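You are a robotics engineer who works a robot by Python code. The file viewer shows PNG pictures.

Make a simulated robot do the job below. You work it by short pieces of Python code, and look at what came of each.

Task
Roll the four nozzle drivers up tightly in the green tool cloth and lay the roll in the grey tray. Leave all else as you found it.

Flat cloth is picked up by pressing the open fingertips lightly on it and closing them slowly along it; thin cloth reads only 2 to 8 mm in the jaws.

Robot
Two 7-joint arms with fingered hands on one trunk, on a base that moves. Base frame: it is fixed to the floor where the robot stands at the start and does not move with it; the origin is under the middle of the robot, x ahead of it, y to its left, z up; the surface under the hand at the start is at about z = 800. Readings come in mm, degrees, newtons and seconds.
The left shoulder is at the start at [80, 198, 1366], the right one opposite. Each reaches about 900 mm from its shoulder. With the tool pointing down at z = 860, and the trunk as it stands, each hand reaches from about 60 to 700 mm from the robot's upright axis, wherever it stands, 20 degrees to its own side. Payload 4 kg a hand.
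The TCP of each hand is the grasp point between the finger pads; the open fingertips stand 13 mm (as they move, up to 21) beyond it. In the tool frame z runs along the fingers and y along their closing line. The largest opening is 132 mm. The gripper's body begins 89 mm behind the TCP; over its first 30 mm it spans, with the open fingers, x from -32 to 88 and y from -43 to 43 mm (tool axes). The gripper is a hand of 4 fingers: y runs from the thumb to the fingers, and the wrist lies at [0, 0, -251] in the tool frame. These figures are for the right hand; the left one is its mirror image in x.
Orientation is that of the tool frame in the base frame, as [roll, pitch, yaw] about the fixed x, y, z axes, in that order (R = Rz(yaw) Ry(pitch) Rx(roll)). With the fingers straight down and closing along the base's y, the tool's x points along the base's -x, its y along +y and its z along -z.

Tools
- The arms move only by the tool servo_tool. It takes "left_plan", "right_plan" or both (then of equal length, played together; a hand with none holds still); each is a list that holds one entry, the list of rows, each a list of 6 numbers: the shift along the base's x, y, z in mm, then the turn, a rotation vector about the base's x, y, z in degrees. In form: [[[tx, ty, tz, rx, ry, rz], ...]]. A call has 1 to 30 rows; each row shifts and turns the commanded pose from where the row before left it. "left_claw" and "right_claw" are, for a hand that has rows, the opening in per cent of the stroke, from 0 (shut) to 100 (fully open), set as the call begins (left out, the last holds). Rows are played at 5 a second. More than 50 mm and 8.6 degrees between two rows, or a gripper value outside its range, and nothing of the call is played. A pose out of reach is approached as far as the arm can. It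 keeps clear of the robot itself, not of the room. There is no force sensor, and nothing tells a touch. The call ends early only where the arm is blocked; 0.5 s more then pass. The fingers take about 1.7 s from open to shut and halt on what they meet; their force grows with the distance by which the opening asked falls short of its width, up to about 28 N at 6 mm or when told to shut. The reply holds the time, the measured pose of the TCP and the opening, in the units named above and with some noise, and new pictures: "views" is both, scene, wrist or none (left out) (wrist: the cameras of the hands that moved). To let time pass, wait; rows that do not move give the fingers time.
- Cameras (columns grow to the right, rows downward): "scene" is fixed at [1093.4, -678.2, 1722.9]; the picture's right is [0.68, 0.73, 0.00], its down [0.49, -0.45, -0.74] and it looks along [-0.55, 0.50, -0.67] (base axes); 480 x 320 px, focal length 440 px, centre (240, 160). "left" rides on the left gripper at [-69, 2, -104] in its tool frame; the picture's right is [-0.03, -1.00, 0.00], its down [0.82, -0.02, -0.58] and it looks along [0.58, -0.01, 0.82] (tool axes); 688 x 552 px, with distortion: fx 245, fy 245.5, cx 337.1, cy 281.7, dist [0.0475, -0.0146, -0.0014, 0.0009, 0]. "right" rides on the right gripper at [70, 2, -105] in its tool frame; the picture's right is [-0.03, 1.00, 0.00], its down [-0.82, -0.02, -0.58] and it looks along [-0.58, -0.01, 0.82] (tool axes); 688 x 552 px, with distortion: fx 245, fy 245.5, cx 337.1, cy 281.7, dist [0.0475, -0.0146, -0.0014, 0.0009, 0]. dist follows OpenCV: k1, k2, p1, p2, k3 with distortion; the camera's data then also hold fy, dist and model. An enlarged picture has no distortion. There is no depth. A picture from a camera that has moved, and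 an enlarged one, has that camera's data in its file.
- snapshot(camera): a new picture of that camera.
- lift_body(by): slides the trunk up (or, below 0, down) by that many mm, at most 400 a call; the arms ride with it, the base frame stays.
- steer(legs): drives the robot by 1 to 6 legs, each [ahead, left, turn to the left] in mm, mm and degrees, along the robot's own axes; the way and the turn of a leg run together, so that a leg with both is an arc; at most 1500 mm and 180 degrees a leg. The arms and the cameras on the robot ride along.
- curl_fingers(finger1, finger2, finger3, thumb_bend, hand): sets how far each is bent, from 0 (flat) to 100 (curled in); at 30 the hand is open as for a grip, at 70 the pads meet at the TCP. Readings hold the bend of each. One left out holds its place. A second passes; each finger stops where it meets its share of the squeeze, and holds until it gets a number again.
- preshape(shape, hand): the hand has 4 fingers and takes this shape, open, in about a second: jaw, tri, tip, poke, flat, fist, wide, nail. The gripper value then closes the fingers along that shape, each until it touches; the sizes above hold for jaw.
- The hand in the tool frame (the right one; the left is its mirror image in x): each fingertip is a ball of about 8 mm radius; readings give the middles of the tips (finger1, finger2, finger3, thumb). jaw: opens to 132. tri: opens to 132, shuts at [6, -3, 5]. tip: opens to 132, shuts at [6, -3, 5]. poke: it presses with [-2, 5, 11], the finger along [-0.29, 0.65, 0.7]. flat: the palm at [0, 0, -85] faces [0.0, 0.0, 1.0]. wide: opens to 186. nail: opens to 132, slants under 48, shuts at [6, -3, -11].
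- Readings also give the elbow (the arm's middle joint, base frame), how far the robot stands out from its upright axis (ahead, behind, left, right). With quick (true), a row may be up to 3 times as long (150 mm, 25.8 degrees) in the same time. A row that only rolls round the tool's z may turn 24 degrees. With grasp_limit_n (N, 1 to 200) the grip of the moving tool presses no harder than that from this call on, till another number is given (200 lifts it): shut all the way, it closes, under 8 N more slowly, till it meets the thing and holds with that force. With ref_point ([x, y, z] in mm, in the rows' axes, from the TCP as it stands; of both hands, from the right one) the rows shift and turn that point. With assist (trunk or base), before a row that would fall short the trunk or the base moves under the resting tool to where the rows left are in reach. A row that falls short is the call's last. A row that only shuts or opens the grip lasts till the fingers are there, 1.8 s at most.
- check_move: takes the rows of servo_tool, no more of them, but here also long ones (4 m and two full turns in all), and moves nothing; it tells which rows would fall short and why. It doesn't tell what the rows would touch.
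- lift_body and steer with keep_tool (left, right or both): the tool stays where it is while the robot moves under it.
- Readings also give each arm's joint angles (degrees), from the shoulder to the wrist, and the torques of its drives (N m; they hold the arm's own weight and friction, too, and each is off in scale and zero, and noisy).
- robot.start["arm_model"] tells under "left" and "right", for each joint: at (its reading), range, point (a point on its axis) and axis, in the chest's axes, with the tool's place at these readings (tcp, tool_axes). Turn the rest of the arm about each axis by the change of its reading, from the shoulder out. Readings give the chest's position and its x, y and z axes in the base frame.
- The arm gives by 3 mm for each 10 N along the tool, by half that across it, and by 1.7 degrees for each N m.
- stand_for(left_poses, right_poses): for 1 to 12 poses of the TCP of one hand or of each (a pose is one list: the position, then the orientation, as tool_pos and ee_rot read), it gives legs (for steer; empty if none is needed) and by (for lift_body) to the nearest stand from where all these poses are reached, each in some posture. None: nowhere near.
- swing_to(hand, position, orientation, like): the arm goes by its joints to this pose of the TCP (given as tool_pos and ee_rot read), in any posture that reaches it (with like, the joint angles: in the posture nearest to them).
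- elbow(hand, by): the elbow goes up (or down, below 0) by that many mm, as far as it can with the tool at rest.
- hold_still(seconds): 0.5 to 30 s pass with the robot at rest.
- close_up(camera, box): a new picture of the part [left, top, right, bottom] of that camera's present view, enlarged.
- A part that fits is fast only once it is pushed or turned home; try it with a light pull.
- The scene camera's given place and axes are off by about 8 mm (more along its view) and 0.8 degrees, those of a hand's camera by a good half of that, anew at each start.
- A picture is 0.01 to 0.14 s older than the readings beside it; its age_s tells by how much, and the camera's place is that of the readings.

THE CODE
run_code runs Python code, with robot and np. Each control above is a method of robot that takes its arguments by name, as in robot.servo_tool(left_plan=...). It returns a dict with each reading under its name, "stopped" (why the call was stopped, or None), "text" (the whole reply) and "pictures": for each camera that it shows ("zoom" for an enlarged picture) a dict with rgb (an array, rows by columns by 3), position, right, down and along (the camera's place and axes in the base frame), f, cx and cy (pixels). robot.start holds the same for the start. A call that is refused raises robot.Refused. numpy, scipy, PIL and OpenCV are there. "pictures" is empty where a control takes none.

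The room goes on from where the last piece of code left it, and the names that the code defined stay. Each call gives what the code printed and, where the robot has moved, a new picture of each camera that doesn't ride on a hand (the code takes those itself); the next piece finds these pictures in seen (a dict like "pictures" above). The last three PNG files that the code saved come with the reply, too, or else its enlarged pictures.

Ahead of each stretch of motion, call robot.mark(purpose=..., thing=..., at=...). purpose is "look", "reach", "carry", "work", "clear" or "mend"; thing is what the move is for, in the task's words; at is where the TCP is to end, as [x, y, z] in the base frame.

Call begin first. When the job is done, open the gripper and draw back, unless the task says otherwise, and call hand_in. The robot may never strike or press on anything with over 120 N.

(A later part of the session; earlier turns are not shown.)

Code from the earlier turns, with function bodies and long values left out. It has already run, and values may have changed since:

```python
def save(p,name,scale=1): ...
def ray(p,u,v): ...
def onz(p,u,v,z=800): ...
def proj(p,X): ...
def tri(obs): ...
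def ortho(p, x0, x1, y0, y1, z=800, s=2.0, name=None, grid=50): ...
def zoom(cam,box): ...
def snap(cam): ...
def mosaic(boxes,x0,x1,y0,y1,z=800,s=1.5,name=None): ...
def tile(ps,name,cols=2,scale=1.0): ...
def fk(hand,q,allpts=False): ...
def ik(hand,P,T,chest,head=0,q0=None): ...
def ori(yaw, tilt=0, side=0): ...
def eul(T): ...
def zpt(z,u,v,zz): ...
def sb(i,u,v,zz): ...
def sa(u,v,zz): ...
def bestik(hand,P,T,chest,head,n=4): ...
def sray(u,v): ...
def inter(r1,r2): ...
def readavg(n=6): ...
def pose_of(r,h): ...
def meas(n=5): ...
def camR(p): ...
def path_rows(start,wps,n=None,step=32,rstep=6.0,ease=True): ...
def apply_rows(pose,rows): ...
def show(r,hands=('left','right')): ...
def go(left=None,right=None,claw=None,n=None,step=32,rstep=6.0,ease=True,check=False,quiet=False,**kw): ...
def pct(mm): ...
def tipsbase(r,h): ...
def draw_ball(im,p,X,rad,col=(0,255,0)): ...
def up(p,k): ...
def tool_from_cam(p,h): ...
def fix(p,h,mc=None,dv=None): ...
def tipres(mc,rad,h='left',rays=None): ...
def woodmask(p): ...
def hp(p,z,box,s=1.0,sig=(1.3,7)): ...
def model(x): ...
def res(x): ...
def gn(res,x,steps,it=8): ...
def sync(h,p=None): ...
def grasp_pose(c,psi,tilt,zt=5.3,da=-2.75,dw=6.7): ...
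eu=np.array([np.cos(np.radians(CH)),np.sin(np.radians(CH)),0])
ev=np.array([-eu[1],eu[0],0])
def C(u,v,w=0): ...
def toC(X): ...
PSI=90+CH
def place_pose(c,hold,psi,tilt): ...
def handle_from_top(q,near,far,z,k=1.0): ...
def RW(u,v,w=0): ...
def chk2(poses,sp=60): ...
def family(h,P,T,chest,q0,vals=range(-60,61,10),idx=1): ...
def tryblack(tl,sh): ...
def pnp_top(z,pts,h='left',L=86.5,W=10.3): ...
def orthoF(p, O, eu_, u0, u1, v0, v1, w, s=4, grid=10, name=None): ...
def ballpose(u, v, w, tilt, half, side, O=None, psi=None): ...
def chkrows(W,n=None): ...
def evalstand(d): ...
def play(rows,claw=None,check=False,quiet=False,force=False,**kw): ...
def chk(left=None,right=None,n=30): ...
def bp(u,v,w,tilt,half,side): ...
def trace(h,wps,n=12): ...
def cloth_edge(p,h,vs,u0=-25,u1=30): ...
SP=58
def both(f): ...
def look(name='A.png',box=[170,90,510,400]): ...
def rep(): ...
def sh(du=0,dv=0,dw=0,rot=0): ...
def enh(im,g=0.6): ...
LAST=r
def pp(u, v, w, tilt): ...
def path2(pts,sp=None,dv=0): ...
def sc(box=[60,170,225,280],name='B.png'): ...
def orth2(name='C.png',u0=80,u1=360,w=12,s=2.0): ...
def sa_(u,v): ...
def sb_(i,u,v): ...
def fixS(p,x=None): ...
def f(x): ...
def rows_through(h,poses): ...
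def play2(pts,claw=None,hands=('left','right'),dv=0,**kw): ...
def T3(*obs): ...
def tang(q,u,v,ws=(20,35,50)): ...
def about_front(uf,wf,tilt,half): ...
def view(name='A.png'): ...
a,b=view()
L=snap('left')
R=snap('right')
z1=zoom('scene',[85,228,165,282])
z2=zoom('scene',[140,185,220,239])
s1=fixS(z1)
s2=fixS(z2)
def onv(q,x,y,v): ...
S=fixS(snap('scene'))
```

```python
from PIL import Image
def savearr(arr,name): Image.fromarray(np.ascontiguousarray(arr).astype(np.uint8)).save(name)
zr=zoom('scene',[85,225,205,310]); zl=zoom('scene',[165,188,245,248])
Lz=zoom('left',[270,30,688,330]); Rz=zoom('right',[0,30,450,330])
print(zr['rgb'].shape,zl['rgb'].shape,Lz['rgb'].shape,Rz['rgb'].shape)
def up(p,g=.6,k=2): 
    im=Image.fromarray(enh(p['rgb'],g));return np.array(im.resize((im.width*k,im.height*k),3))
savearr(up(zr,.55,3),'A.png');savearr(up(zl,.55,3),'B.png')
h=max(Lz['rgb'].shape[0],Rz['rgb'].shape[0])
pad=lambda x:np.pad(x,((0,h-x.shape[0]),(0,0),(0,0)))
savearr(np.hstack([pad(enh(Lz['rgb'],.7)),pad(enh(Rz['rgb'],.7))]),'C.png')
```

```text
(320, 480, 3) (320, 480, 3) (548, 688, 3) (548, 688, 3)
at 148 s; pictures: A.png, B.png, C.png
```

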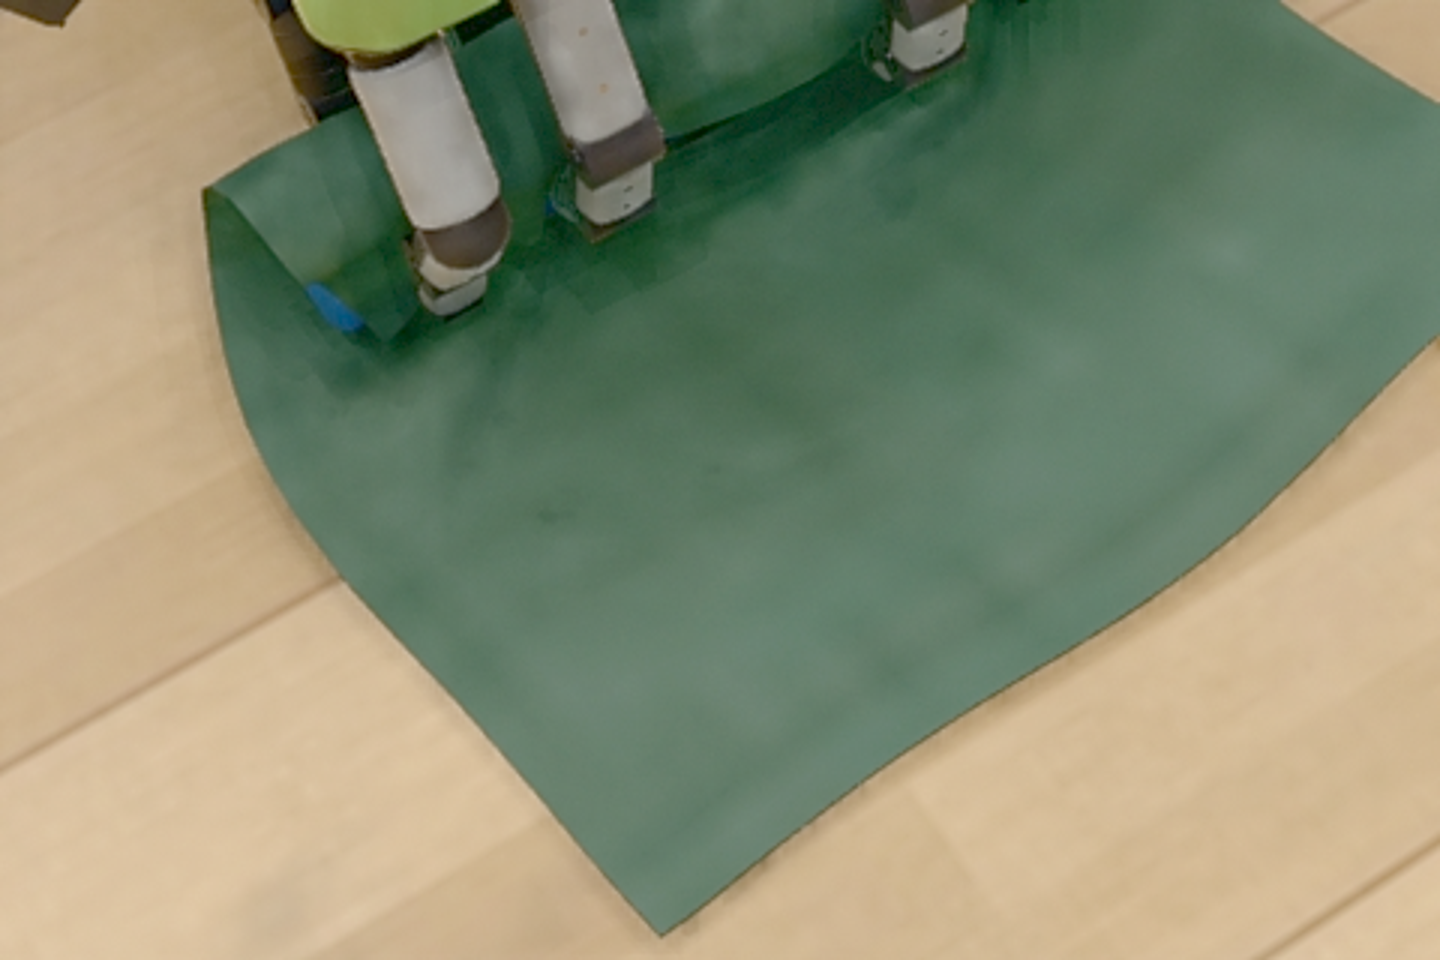

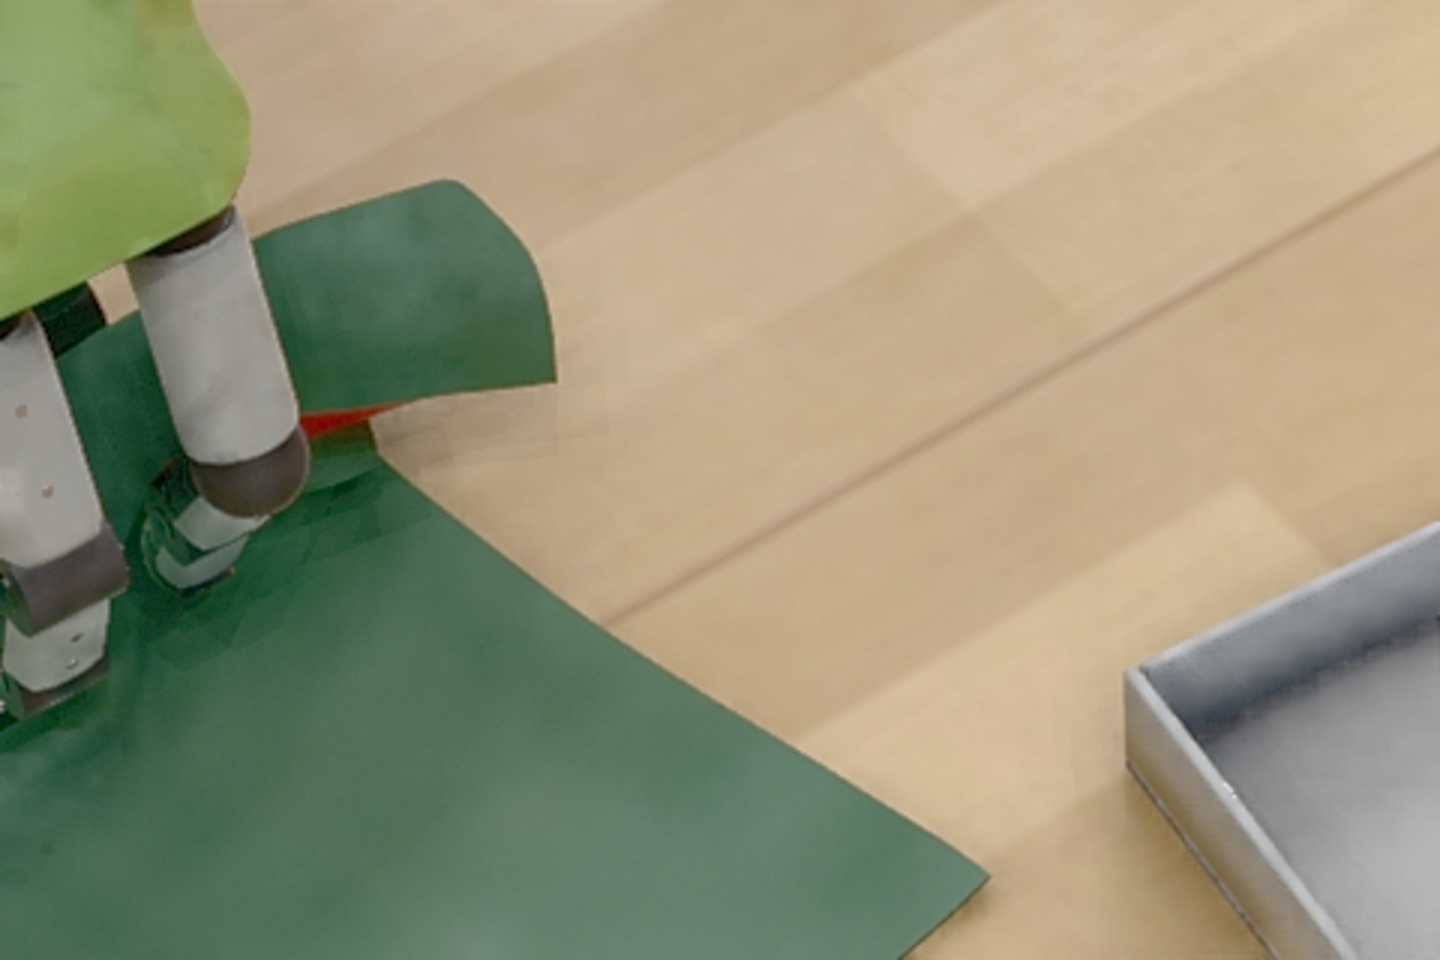

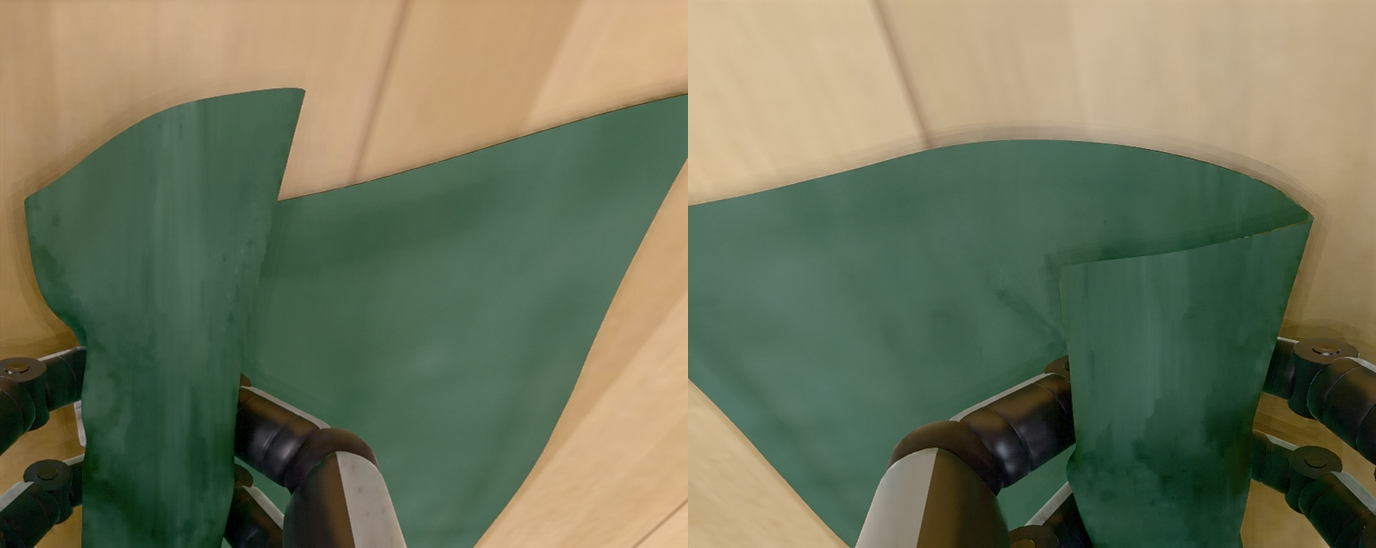

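```python
qr=fixS(zr);ql=fixS(zl);qL=fix(Lz,'left');qR=fix(Rz,'right')
def dens(P,n=40):
    P=np.array(P,float);return np.vstack([np.linspace(P[i],P[i+1],n,endpoint=False) for i in range(len(P)-1)]+[P[-1:]])
def curve_match(q1,pts1,q2,pts2):
    D=dens(pts2);R2=[ray(q2,*p) for p in D];out=[]
    for p in pts1:
        o,d=ray(q1,*p);best=[]
        sd=np.array([np.dot(o2-o,np.cross(d,d2))/np.linalg.norm(np.cross(d,d2)) for o2,d2 in R2])
        idx=list(np.where(sd[:-1]*sd[1:]<=0)[0]) or [int(np.argmin(abs(sd)))]
        out.append([ (np.round(T3((q1,*p),(q2,*D[i]))[0],0).tolist(),round(abs(sd[i]),1)) for i in idx])
    return out
Sr=np.array([(662,937),(500,750),(345,580),(280,490),(243,410),(215,300),(204,192)])/3
Rr=np.array([(688,205),(800,182),(930,150),(1030,139),(1130,146),(1220,166),(1280,192),(1312,217)])-[688,0]
for p,o in zip(Rr,curve_match(qR,Rr,qr,Sr)): print('Rbase',p,o, 'on table',np.round(toC(onz(qR,*p,802)),0)[:2])
Sf=np.array([(204,192),(225,195),(300,275),(385,345)])/3
Rf=np.array([(1312,217),(1250,238),(1150,256),(1061,266)])-[688,0]
for p,o in zip(Rf,curve_match(qR,Rf,qr,Sf)): print('Rflap',p,o)
print('R corner',T3((qr,385/3,345/3),(qR,1061-688,266)))
Sl=np.array([(557,380),(548,300),(525,240),(460,182),(440,180)])/3
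Lf=np.array([(304,90),(270,88),(190,102),(130,127),(80,165),(25,200)])
for p,o in zip(Lf,curve_match(qL,Lf,ql,Sl)): print('Lflap',p,o,tang(qL,*p,ws=(2,20,40)))
for p in [(688,94),(500,143),(350,185),(280,200)]: print('Lbase',np.round(toC(onz(qL,*p,802)),0))
for p in [(990,876),(800,750),(610,630),(380,455),(372,420),(415,402),(300,425)]: print('Lbase scene',np.round(toC(onz(ql,p[0]/3,p[1]/3,802)),0),tang(ql,p[0]/3,p[1]/3,ws=(12,22,32)))
```

```text
Rbase [  0 205] [([251.0, -118.0, 5.0], np.float64(0.2)), ([147.0, -123.0, 91.0], np.float64(0.1))] on table [ 255. -118.]
Rbase [112 182] [([218.0, -123.0, 4.0], np.float64(0.1)), ([146.0, -124.0, 82.0], np.float64(0.1))] on table [ 220. -123.]
Rbase [242 150] [([179.0, -129.0, 8.0], np.float64(0.0)), ([146.0, -127.0, 63.0], np.float64(0.2))] on table [ 183. -129.]
Rbase [342 139] [([150.0, -130.0, 19.0], np.float64(0.0)), ([146.0, -130.0, 28.0], np.float64(0.0))] on table [ 156. -131.]
Rbase [442 146] [([131.0, -128.0, 4.0], np.float64(1.3))] on table [ 132. -129.]
Rbase [532 166] [([109.0, -124.0, -24.0], np.float64(0.2))] on table [ 109. -124.]
Rbase [592 192] [([72.0, -111.0, -139.0], np.float64(0.1)), ([94.0, -119.0, 4.0], np.float64(0.1))] on table [  93. -118.]
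Rbase [624 217] [([10.0, -79.0, -315.0], np.float64(0.0)), ([88.0, -114.0, 20.0], np.float64(0.1))] on table [  84. -113.]
Rflap [624 217] [([91.0, -115.0, 29.0], np.float64(1.6))]
Rflap [562 238] [([104.0, -114.0, 43.0], np.float64(0.1))]
Rflap [462 256] [([122.0, -113.0, 54.0], np.float64(0.1))]
Rflap [373 266] [([134.0, -113.0, 60.0], np.float64(0.0))]
R corner (array([ 148.5, -101.1,   21.1]), np.float64(3.8))
Lflap [304  90] [([137.0, 142.0, 53.0], np.float64(2.4))] [[157.0, 148.0], [150.0, 146.0], [143.0, 144.0]]
Lflap [270  88] [([134.0, 143.0, 49.0], np.float64(1.1))] [[149.0, 148.0], [143.0, 146.0], [137.0, 144.0]]
Lflap [190 102] [([122.0, 142.0, 48.0], np.float64(0.2))] [[130.0, 145.0], [127.0, 144.0], [123.0, 142.0]]
Lflap [130 127] [([113.0, 138.0, 49.0], np.float64(0.1))] [[115.0, 140.0], [114.0, 139.0], [113.0, 138.0]]
Lflap [ 80 165] [([106.0, 137.0, 44.0], np.float64(8.7))] [[103.0, 131.0], [103.0, 132.0], [104.0, 133.0]]
Lflap [ 25 200] [([100.0, 134.0, 42.0], np.float64(19.0))] [[87.0, 123.0], [90.0, 125.0], [93.0, 127.0]]
Lbase [253. 150.   2.]
Lbase [212. 139.   2.]
Lbase [176. 129.   2.]
Lbase [158. 125.   2.]
Lbase scene [262. 149.   2.] [[268.0, 145.0], [275.0, 141.0], [282.0, 136.0]]
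Lbase scene [221. 138.   2.] [[228.0, 134.0], [235.0, 130.0], [242.0, 126.0]]
Lbase scene [180. 127.   2.] [[188.0, 123.0], [195.0, 119.0], [203.0, 115.0]]
Lbase scene [122. 116.   2.] [[131.0, 112.0], [139.0, 108.0], [147.0, 104.0]]
Lbase scene [115. 119.   2.] [[123.0, 115.0], [131.0, 111.0], [139.0, 107.0]]
Lbase scene [116. 127.   2.] [[124.0, 123.0], [132.0, 119.0], [140.0, 115.0]]
Lbase scene [108. 108.   2.] [[117.0, 104.0], [125.0, 100.0], [133.0, 97.0]]
at 148 s; pictures: none, as the robot has not moved
```

```python
robot.mark(purpose='work',thing='green tool cloth with the four nozzle drivers',at=[float(x) for x in C(113,0,15)])
r=play2({'left':[(113,11.4,1.5)],'right':[(113.5,10.0,1.5)]},claw=33)
r=play2({'left':[(113,11.8,3)]*2,'right':[(113.5,10.6,3)]*2},claw=46)
rep();a,b=view();z=sc()
```

```text
left tcp [112.6  56.8  17.9] cmd [113.3  58.   17. ] open 48.1 tips [[73.0, 38.0, 14.0], [79.0, 75.0, 14.0], [142.0, 39.0, 11.0], [142.0, 75.0, 12.0]] tq [2.49, 6.52, 5.02]
right tcp [114.6 -59.1  16.8] cmd [113.8 -58.   15.8] open 47.2 tips [[84.0, -77.0, 13.0], [82.0, -41.0, 14.0], [146.0, -77.0, 11.0], [145.0, -41.0, 10.0]] tq [-0.74, 7.64, 5.57]
at 152 s; pictures: scene, A.png, B.png
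```

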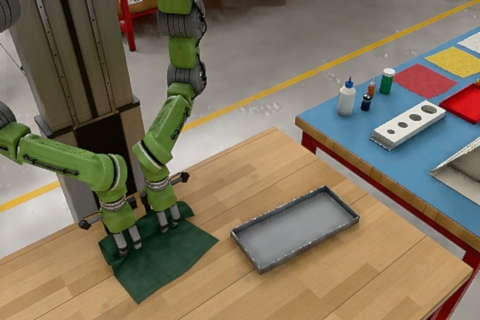

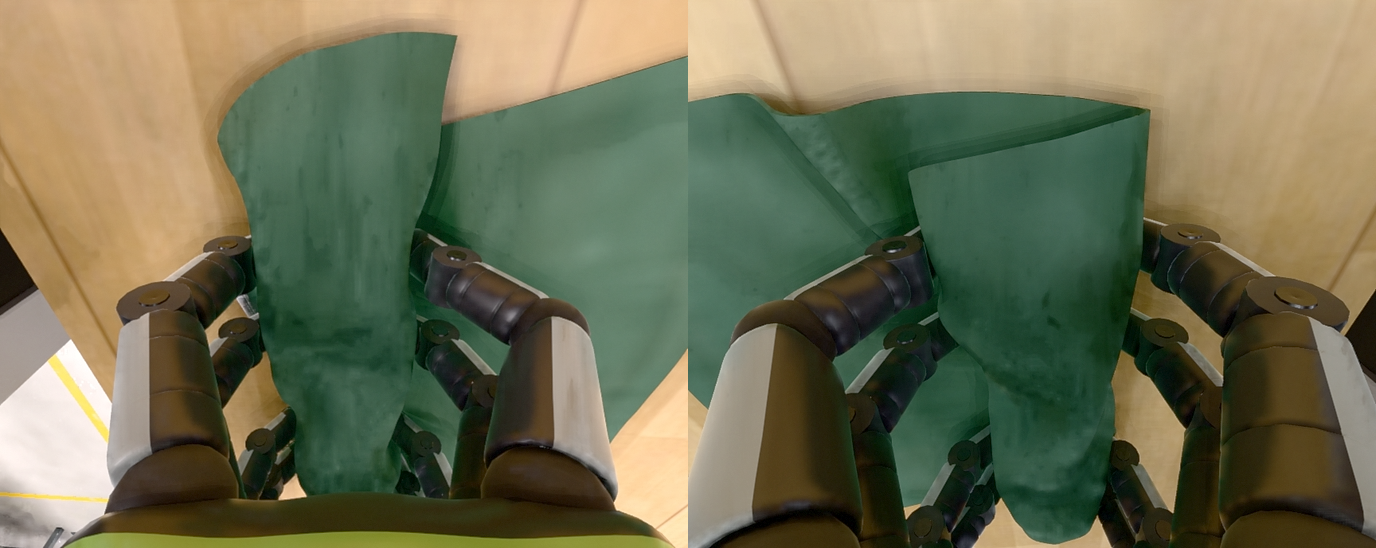

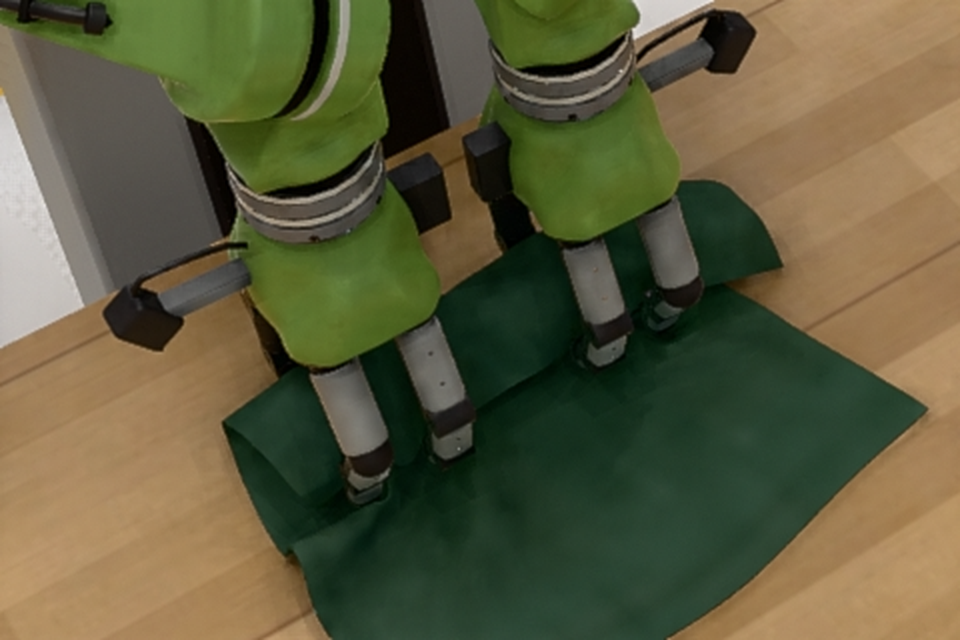

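```python
zr=zoom('scene',[85,205,190,275]); zl=zoom('scene',[130,180,235,250])
savearr(np.hstack([up(zr,.5,2),up(zl,.5,2)])[:, :],'A.png')
Lz=zoom('left',[240,150,440,450]); Rz=zoom('right',[240,150,440,450])
savearr(np.hstack([enh(Lz['rgb'],.55),enh(Rz['rgb'],.55)]),'B.png')
S=snap('scene');qS=fixS(zoom('scene',[85,205,235,315]));savearr(up(qS,.6,2),'C.png')
```

```text
at 159 s; pictures: A.png, B.png, C.png
```

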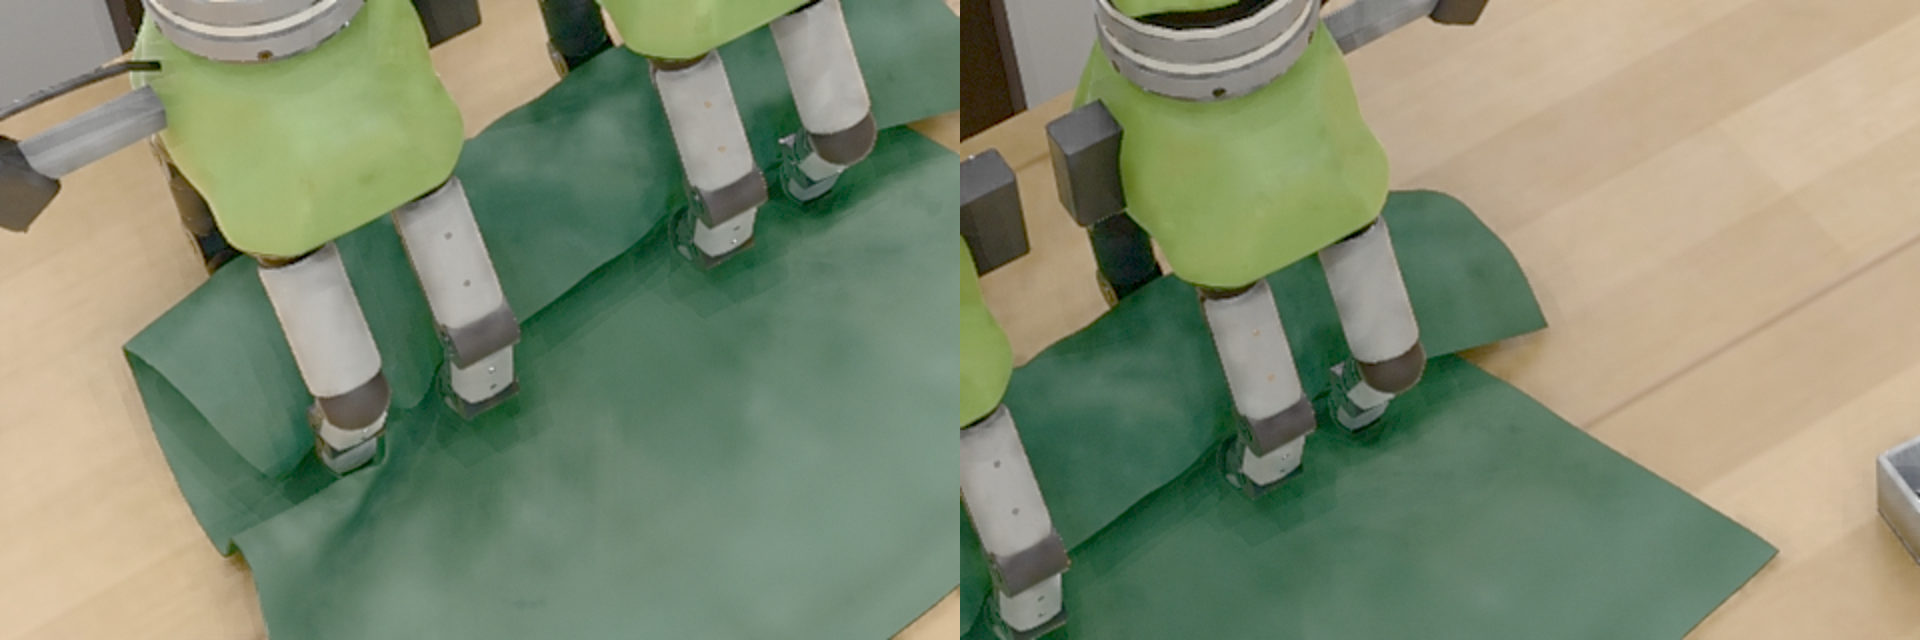

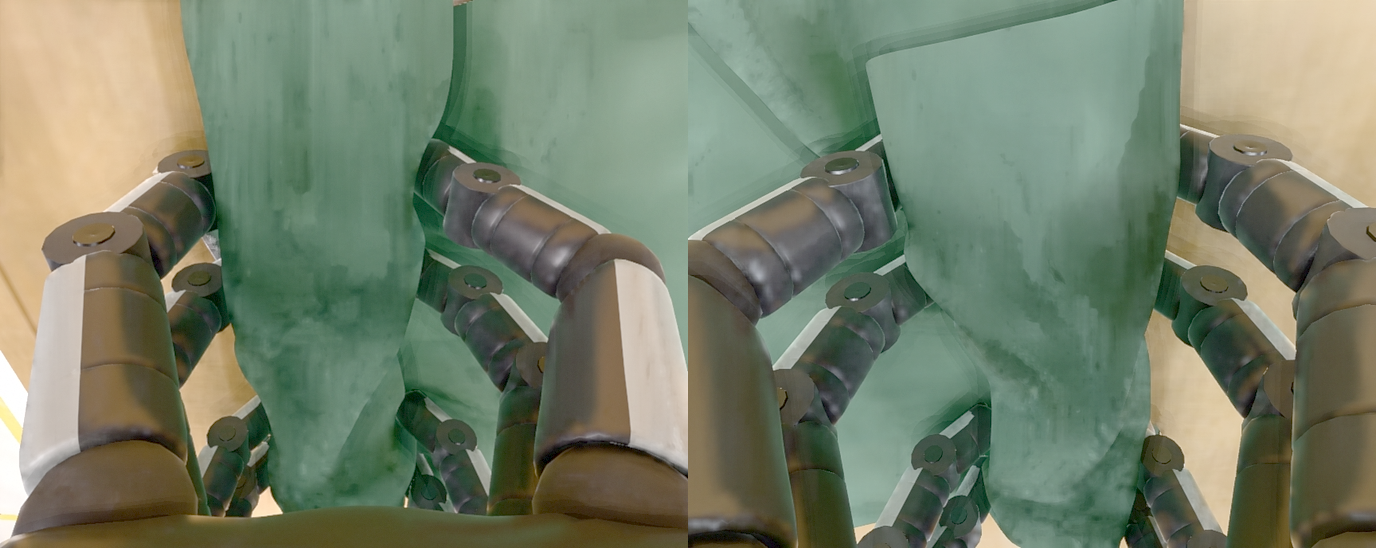

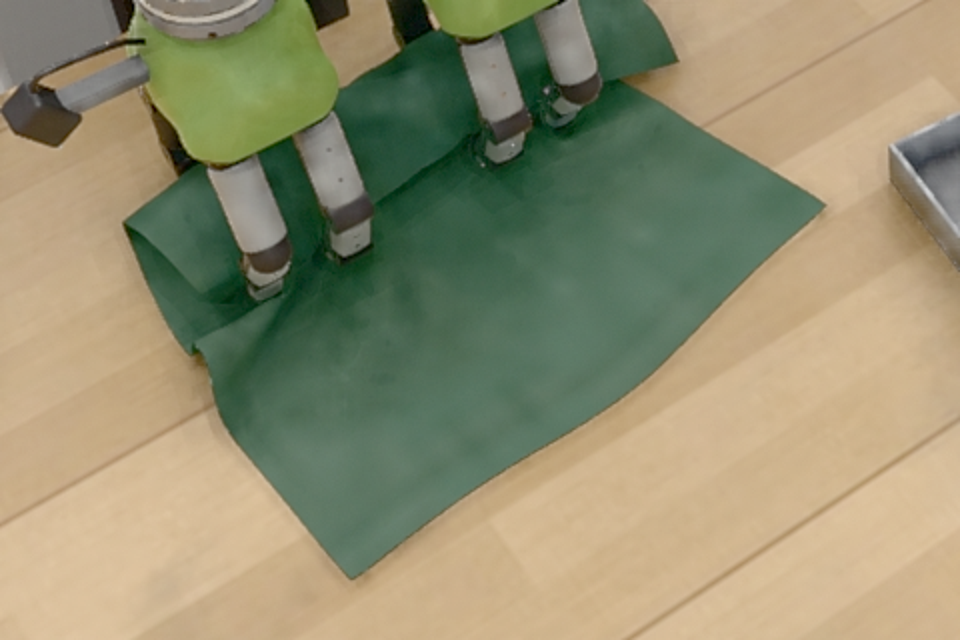

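```python
robot.mark(purpose='clear',thing='green tool cloth with the four nozzle drivers',at=[float(x) for x in C(116,0,75)])
r=play2([(112,16,2.5),(112,22,2),(112,28,1.5)],claw=49)
rep();a,b=view();z=sc()
```

```text
left tcp [113.9  57.6  32.1] cmd [112.1  58.   33.2] open 49.4 tips [[81.0, 40.0, 28.0], [81.0, 76.0, 28.0], [146.0, 40.0, 26.0], [146.0, 77.0, 26.0]] tq [2.52, 7.16, 5.26]
right tcp [114.2 -59.9  34. ] cmd [112.1 -58.   33.2] open 48.2 tips [[82.0, -78.0, 30.0], [82.0, -42.0, 30.0], [146.0, -79.0, 27.0], [147.0, -42.0, 28.0]] tq [-1.16, 7.35, 5.21]
at 161 s; pictures: scene, A.png, B.png
```

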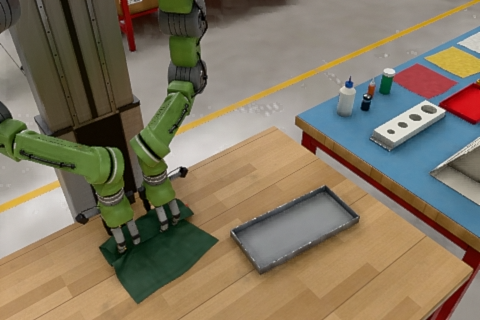

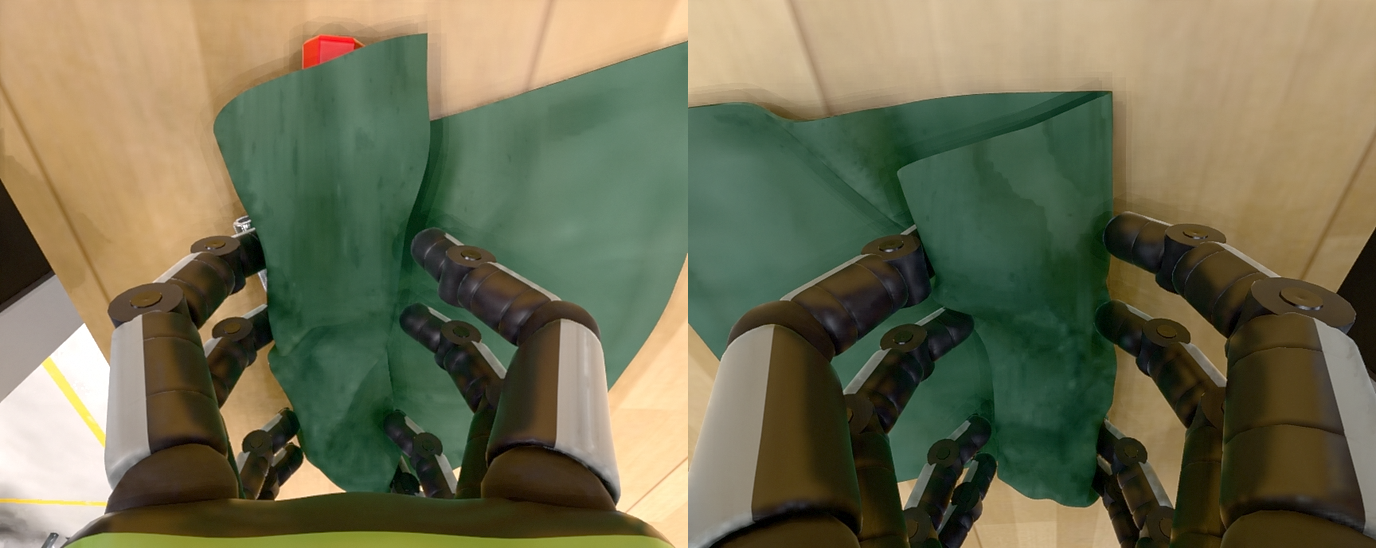

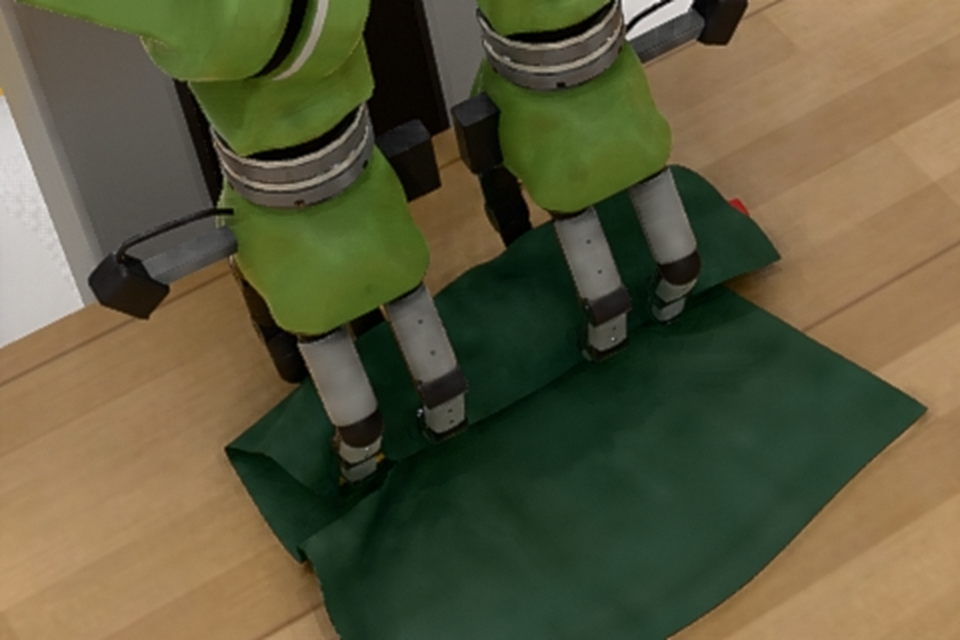

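```python
Lz=zoom('left',[230,190,330,310]); Lz2=zoom('left',[270,60,410,160])
savearr(np.hstack([enh(Lz['rgb'],.6),enh(Lz2['rgb'],.7)]),'A.png')
zr=zoom('scene',[95,230,155,270]); zl=zoom('scene',[150,190,210,230])
savearr(np.hstack([up(zr,.5,1),up(zl,.5,1)]),'B.png')
print(tang(a,242,222,ws=(5,10,20)),tang(a,262,275,ws=(5,10,20)),tang(a,333,38,ws=(5,12,22)))
```

```text
[[65.0, 75.0], [67.0, 77.0], [70.0, 81.0]] [[71.0, 47.0], [72.0, 50.0], [75.0, 56.0]] [[106.0, 142.0], [106.0, 142.0], [107.0, 141.0]]
at 161 s; pictures: A.png, B.png
```

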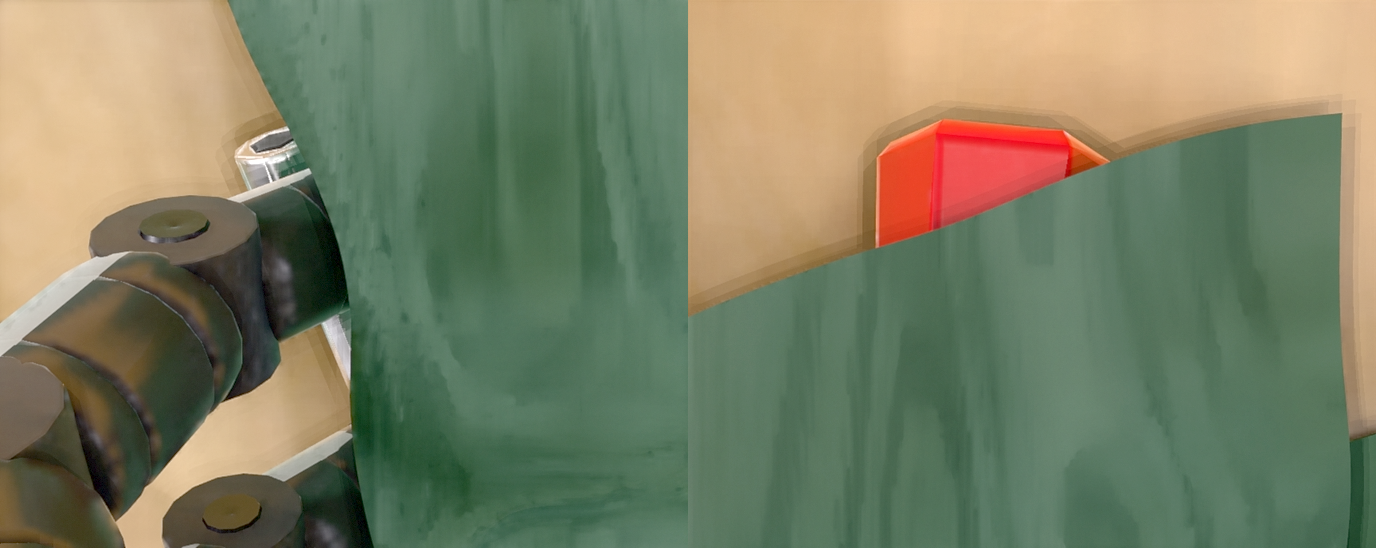

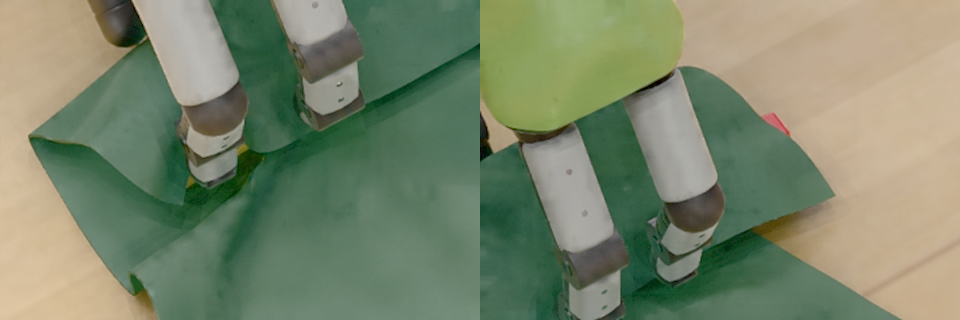

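```python
robot.mark(purpose='clear',thing='green tool cloth with the four nozzle drivers',at=[float(x) for x in C(112,0,95)])
r=play2([(111,33,1),(110,46,0.5),(110,64,0),(110,80,0),(110,88,0)],claw=68)
rep();a,b=view();z=sc()
L,R=orth2(u0=20,u1=300,w=14,s=2.15)
```

```text
left tcp [111.5  56.4  92.4] cmd [110.   58.   93.2] open 67.5 tips [[69.0, 39.0, 86.0], [70.0, 75.0, 87.0], [153.0, 38.0, 87.0], [154.0, 76.0, 87.0]] tq [2.14, 7.59, 5.16]
right tcp [111.1 -58.6  92.3] cmd [110.  -58.   93.2] open 68.5 tips [[68.0, -77.0, 87.0], [69.0, -40.0, 88.0], [153.0, -78.0, 86.0], [154.0, -41.0, 87.0]] tq [-1.77, 6.68, 5.42]
at 163 s; pictures: scene, A.png, B.png, C.png
```

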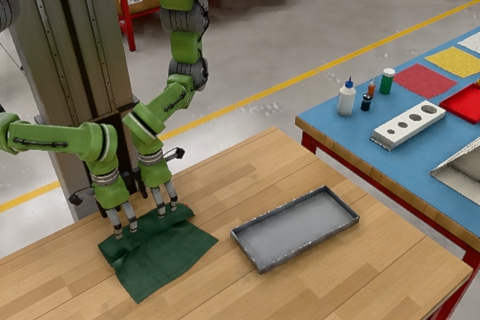

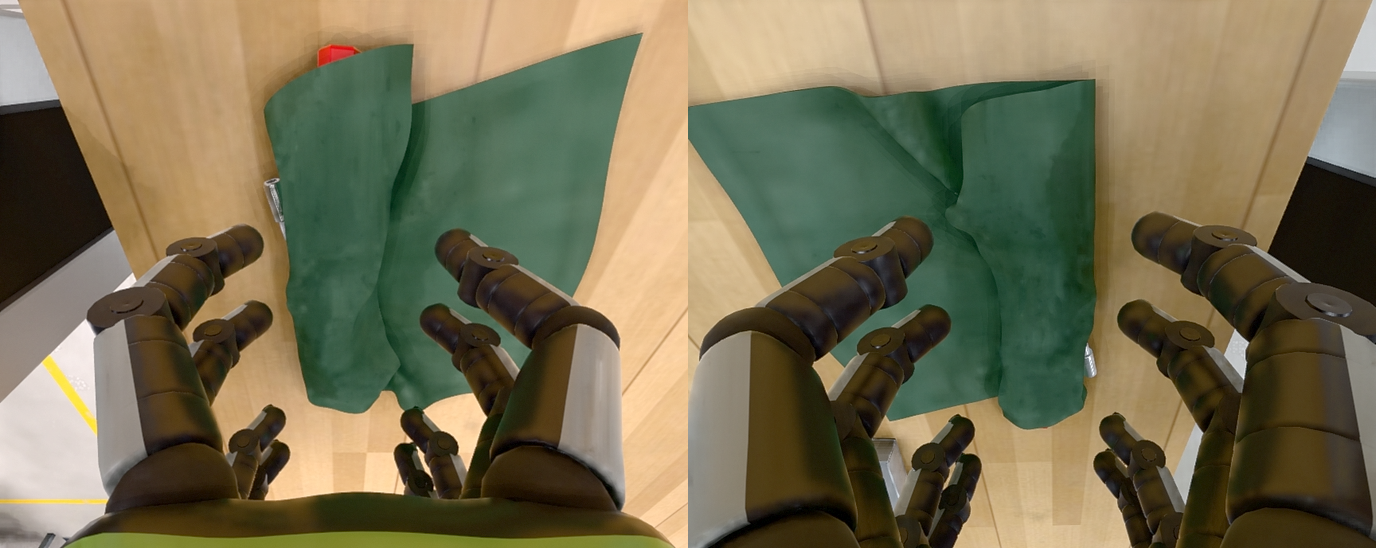

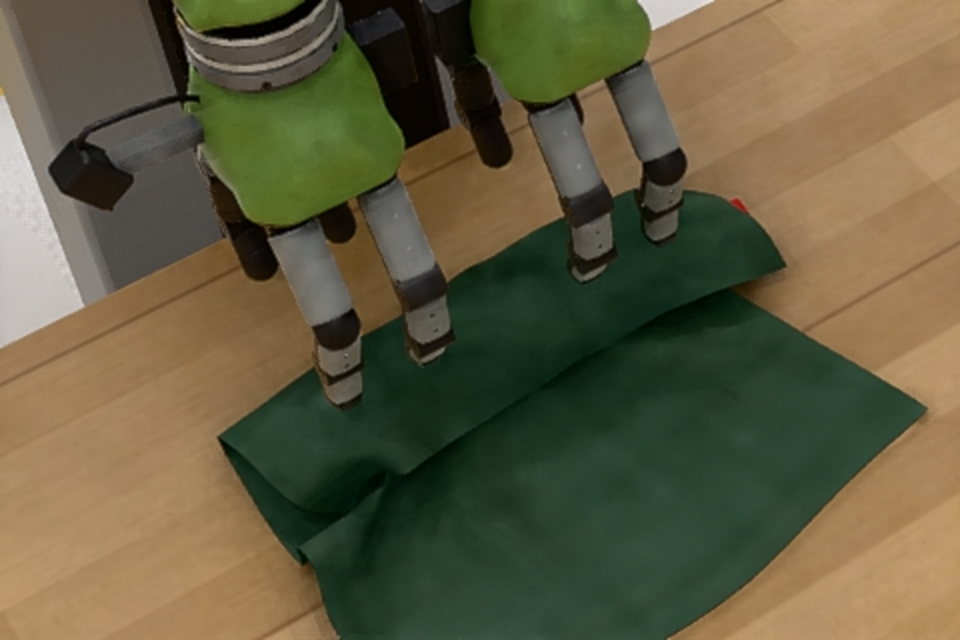

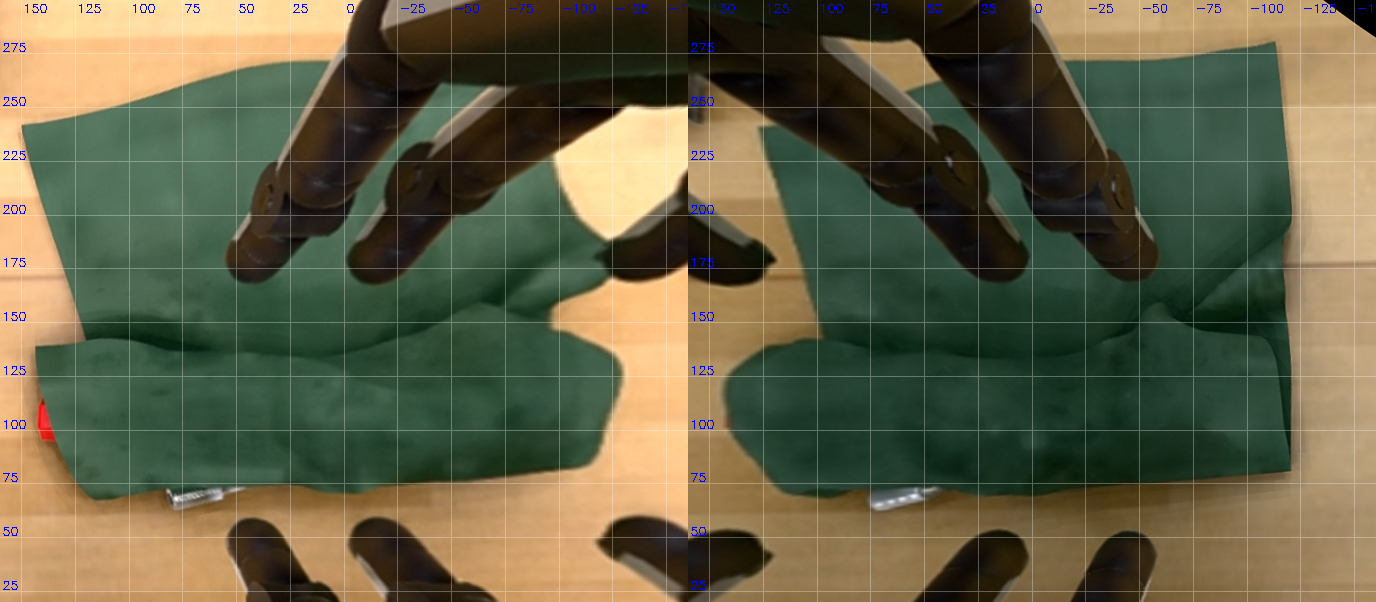

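```python
zr=zoom('scene',[92,215,182,275]); zl=zoom('scene',[135,190,225,250])
savearr(np.hstack([up(zr,.5,2),up(zl,.5,2)]),'A.png')
Lz=zoom('left',[270,60,450,240]); Rz=zoom('right',[210,90,430,300])
savearr(np.hstack([enh(Lz['rgb'],.55),enh(Rz['rgb'],.55)]),'B.png')
qz=fixS(z)
for p in [(220,438),(300,378),(400,318),(460,272),(520,240),(620,192),(700,192),(760,230),(786,266),(720,288),(640,328),(540,387),(410,470),(330,512)]:
    print(p,tang(qz,p[0]/2,p[1]/2,ws=(5,20,35,50)))
```

```text
(220, 438) [[77.0, -118.0], [90.0, -120.0], [103.0, -122.0], [116.0, -124.0]]
(300, 378) [[67.0, -75.0], [80.0, -77.0], [93.0, -80.0], [106.0, -83.0]]
(400, 318) [[61.0, -22.0], [74.0, -25.0], [88.0, -29.0], [101.0, -33.0]]
(460, 272) [[52.0, 14.0], [65.0, 10.0], [79.0, 6.0], [92.0, 1.0]]
(520, 240) [[51.0, 47.0], [64.0, 42.0], [77.0, 37.0], [91.0, 33.0]]
(620, 192) [[52.0, 101.0], [65.0, 96.0], [78.0, 90.0], [92.0, 84.0]]
(700, 192) [[75.0, 133.0], [88.0, 127.0], [101.0, 121.0], [114.0, 115.0]]
(760, 230) [[114.0, 143.0], [127.0, 137.0], [139.0, 131.0], [152.0, 125.0]]
(786, 266) [[142.0, 141.0], [154.0, 135.0], [166.0, 129.0], [178.0, 123.0]]
(720, 288) [[135.0, 109.0], [147.0, 103.0], [159.0, 97.0], [171.0, 92.0]]
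(640, 328) [[134.0, 66.0], [146.0, 61.0], [158.0, 56.0], [170.0, 51.0]]
(540, 387) [[137.0, 12.0], [149.0, 8.0], [161.0, 3.0], [173.0, -1.0]]
(410, 470) [[144.0, -57.0], [156.0, -60.0], [168.0, -63.0], [180.0, -66.0]]
(330, 512) [[144.0, -95.0], [156.0, -97.0], [168.0, -100.0], [180.0, -102.0]]
at 163 s; pictures: A.png, B.png
```

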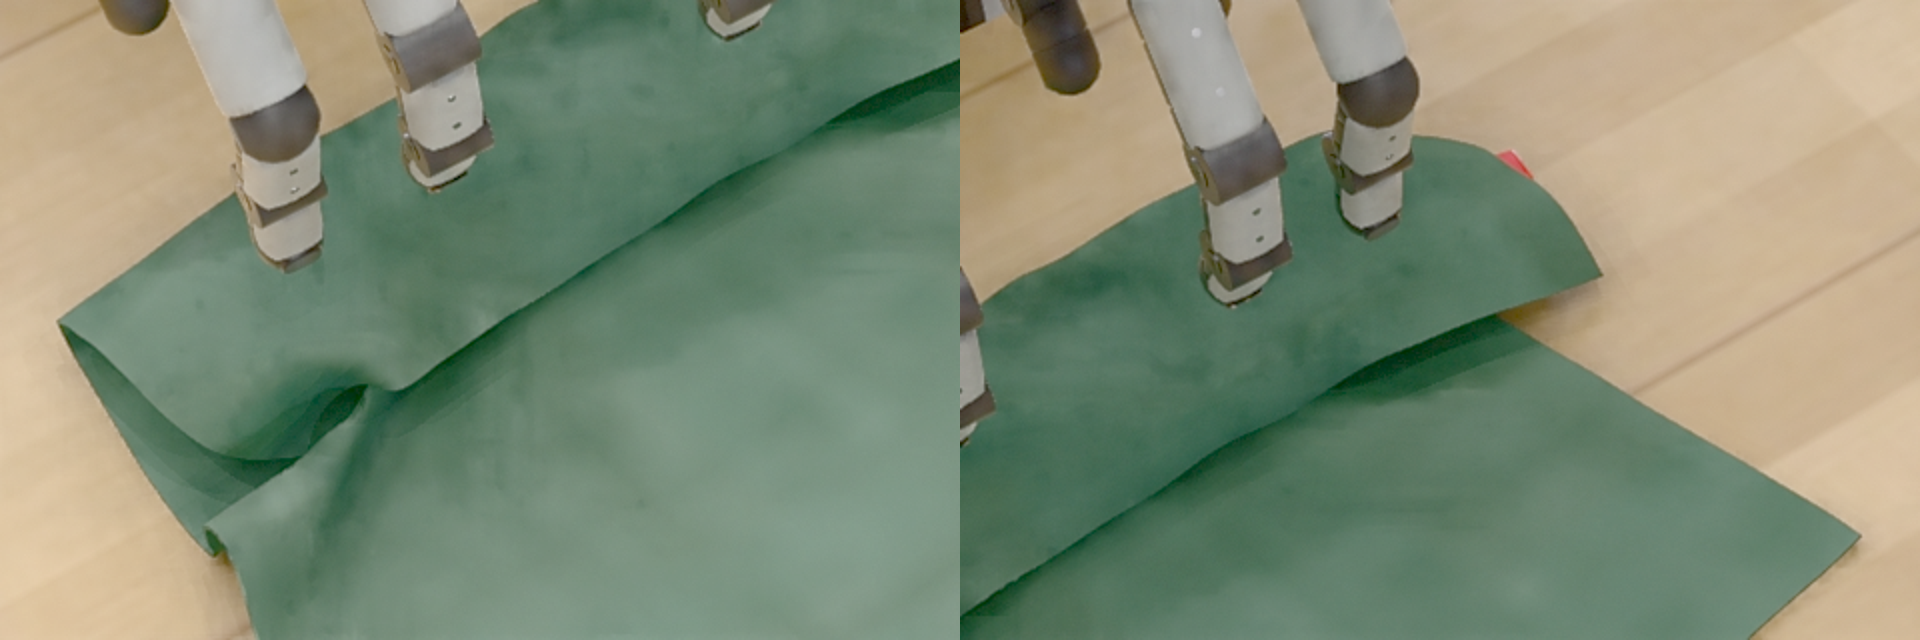

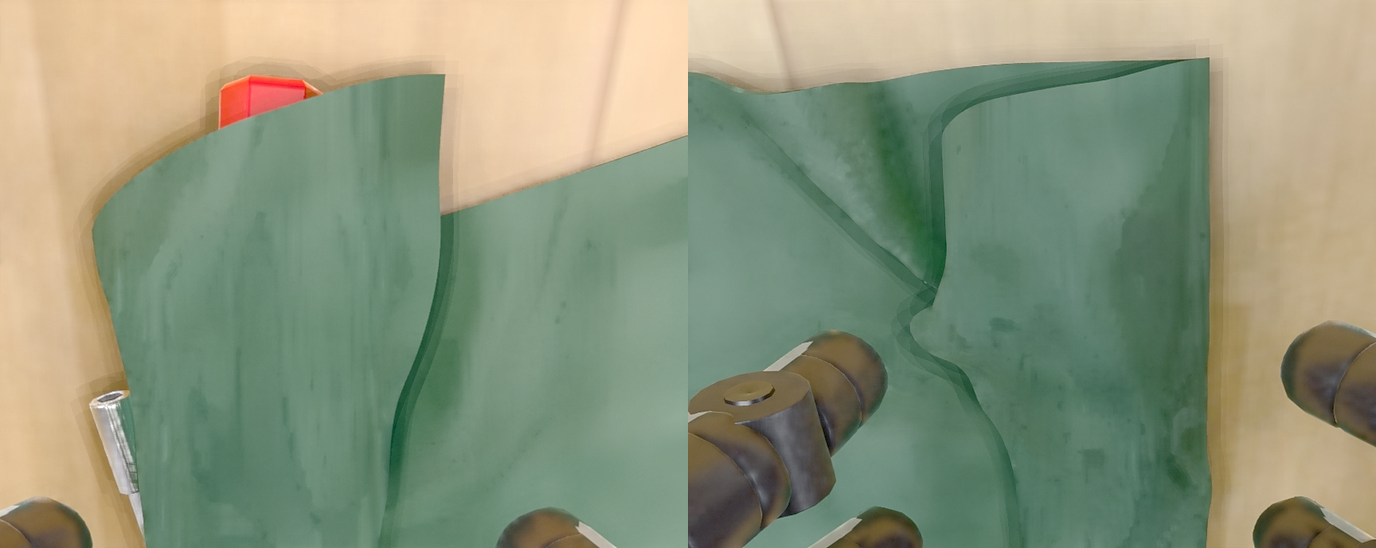

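```python
def pq(u,v,w,tilt=0,dyaw=0):
    T=ori(PSI+dyaw,tilt);return C(u,v,w)-T[:,2]*5.2,T
print('far L',np.round(toC(onz(a,642,33,802)),0),'base edge',np.round(toC(onz(a,425,102,802)),0),'flap corner',tang(a,413,44,ws=(4,10)))
print('tray corners',np.round(toC(np.array([525,-190,800.])),0),np.round(toC(np.array([727.4,98.3,800.])),0))
def rigid(c,ang,w):
    t=np.radians(ang);n=np.array([-np.sin(t),np.cos(t)])
    return dict(left=pq(*(np.array(c)+SP*n),w,0,ang),right=pq(*(np.array(c)-SP*n),w,0,ang))
A0=rigid((208,10),10,45);A1=rigid((210,10),10,7.0);A2=rigid((332,-10),0,7.0)
print({h:np.round(toC(A1[h][0]),0) for h in A1})
print(chk([A0['left'],A1['left'],A2['left']],[A0['right'],A1['right'],A2['right']]))
```

```text
far L [251. 151.   2.] base edge [151. 120.   2.] flap corner [[141.0, 144.0], [140.0, 144.0]]
tray corners [255. 183.  -0.] [426. 491.  -0.]
{'left': array([200.,  67.,  12.]), 'right': array([220., -47.,  12.])}
every row is in reach
None
at 163 s; pictures: scene
```

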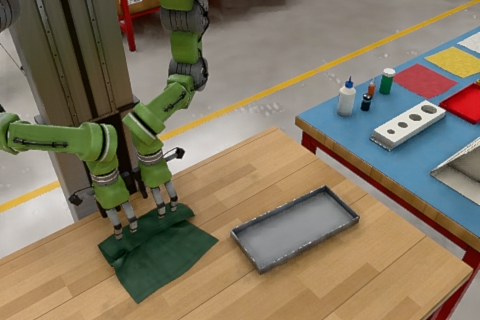

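```python
robot.mark(purpose='mend',thing='green tool cloth: draw it forward to open the slack flap',at=[float(x) for x in C(332,-25,12)])
Am=rigid((185,7),7,72);A0=rigid((208,10),10,34);A1=rigid((210,10),10,13)
r=go(left=[Am['left'],A0['left'],A1['left']],right=[Am['right'],A0['right'],A1['right']],claw={'left':pct(34),'right':pct(34)},step=28,quiet=True)
rep();a,b=view()
```

```text
left tcp [203.8  64.7  18.5] cmd [199.9  67.1  18.2] open 32.9 tips [[182.0, 42.0, 13.0], [176.0, 79.0, 13.0], [231.0, 51.0, 14.0], [226.0, 88.0, 14.0]] tq [4.4, 7.78, 5.13]
right tcp [222.5 -47.5  19.2] cmd [220.1 -47.1  18.2] open 34.7 tips [[195.0, -34.0, 15.0], [201.0, -70.0, 14.0], [244.0, -25.0, 14.0], [250.0, -62.0, 14.0]] tq [2.96, 8.66, 5.4]
at 165 s; pictures: scene, A.png
```

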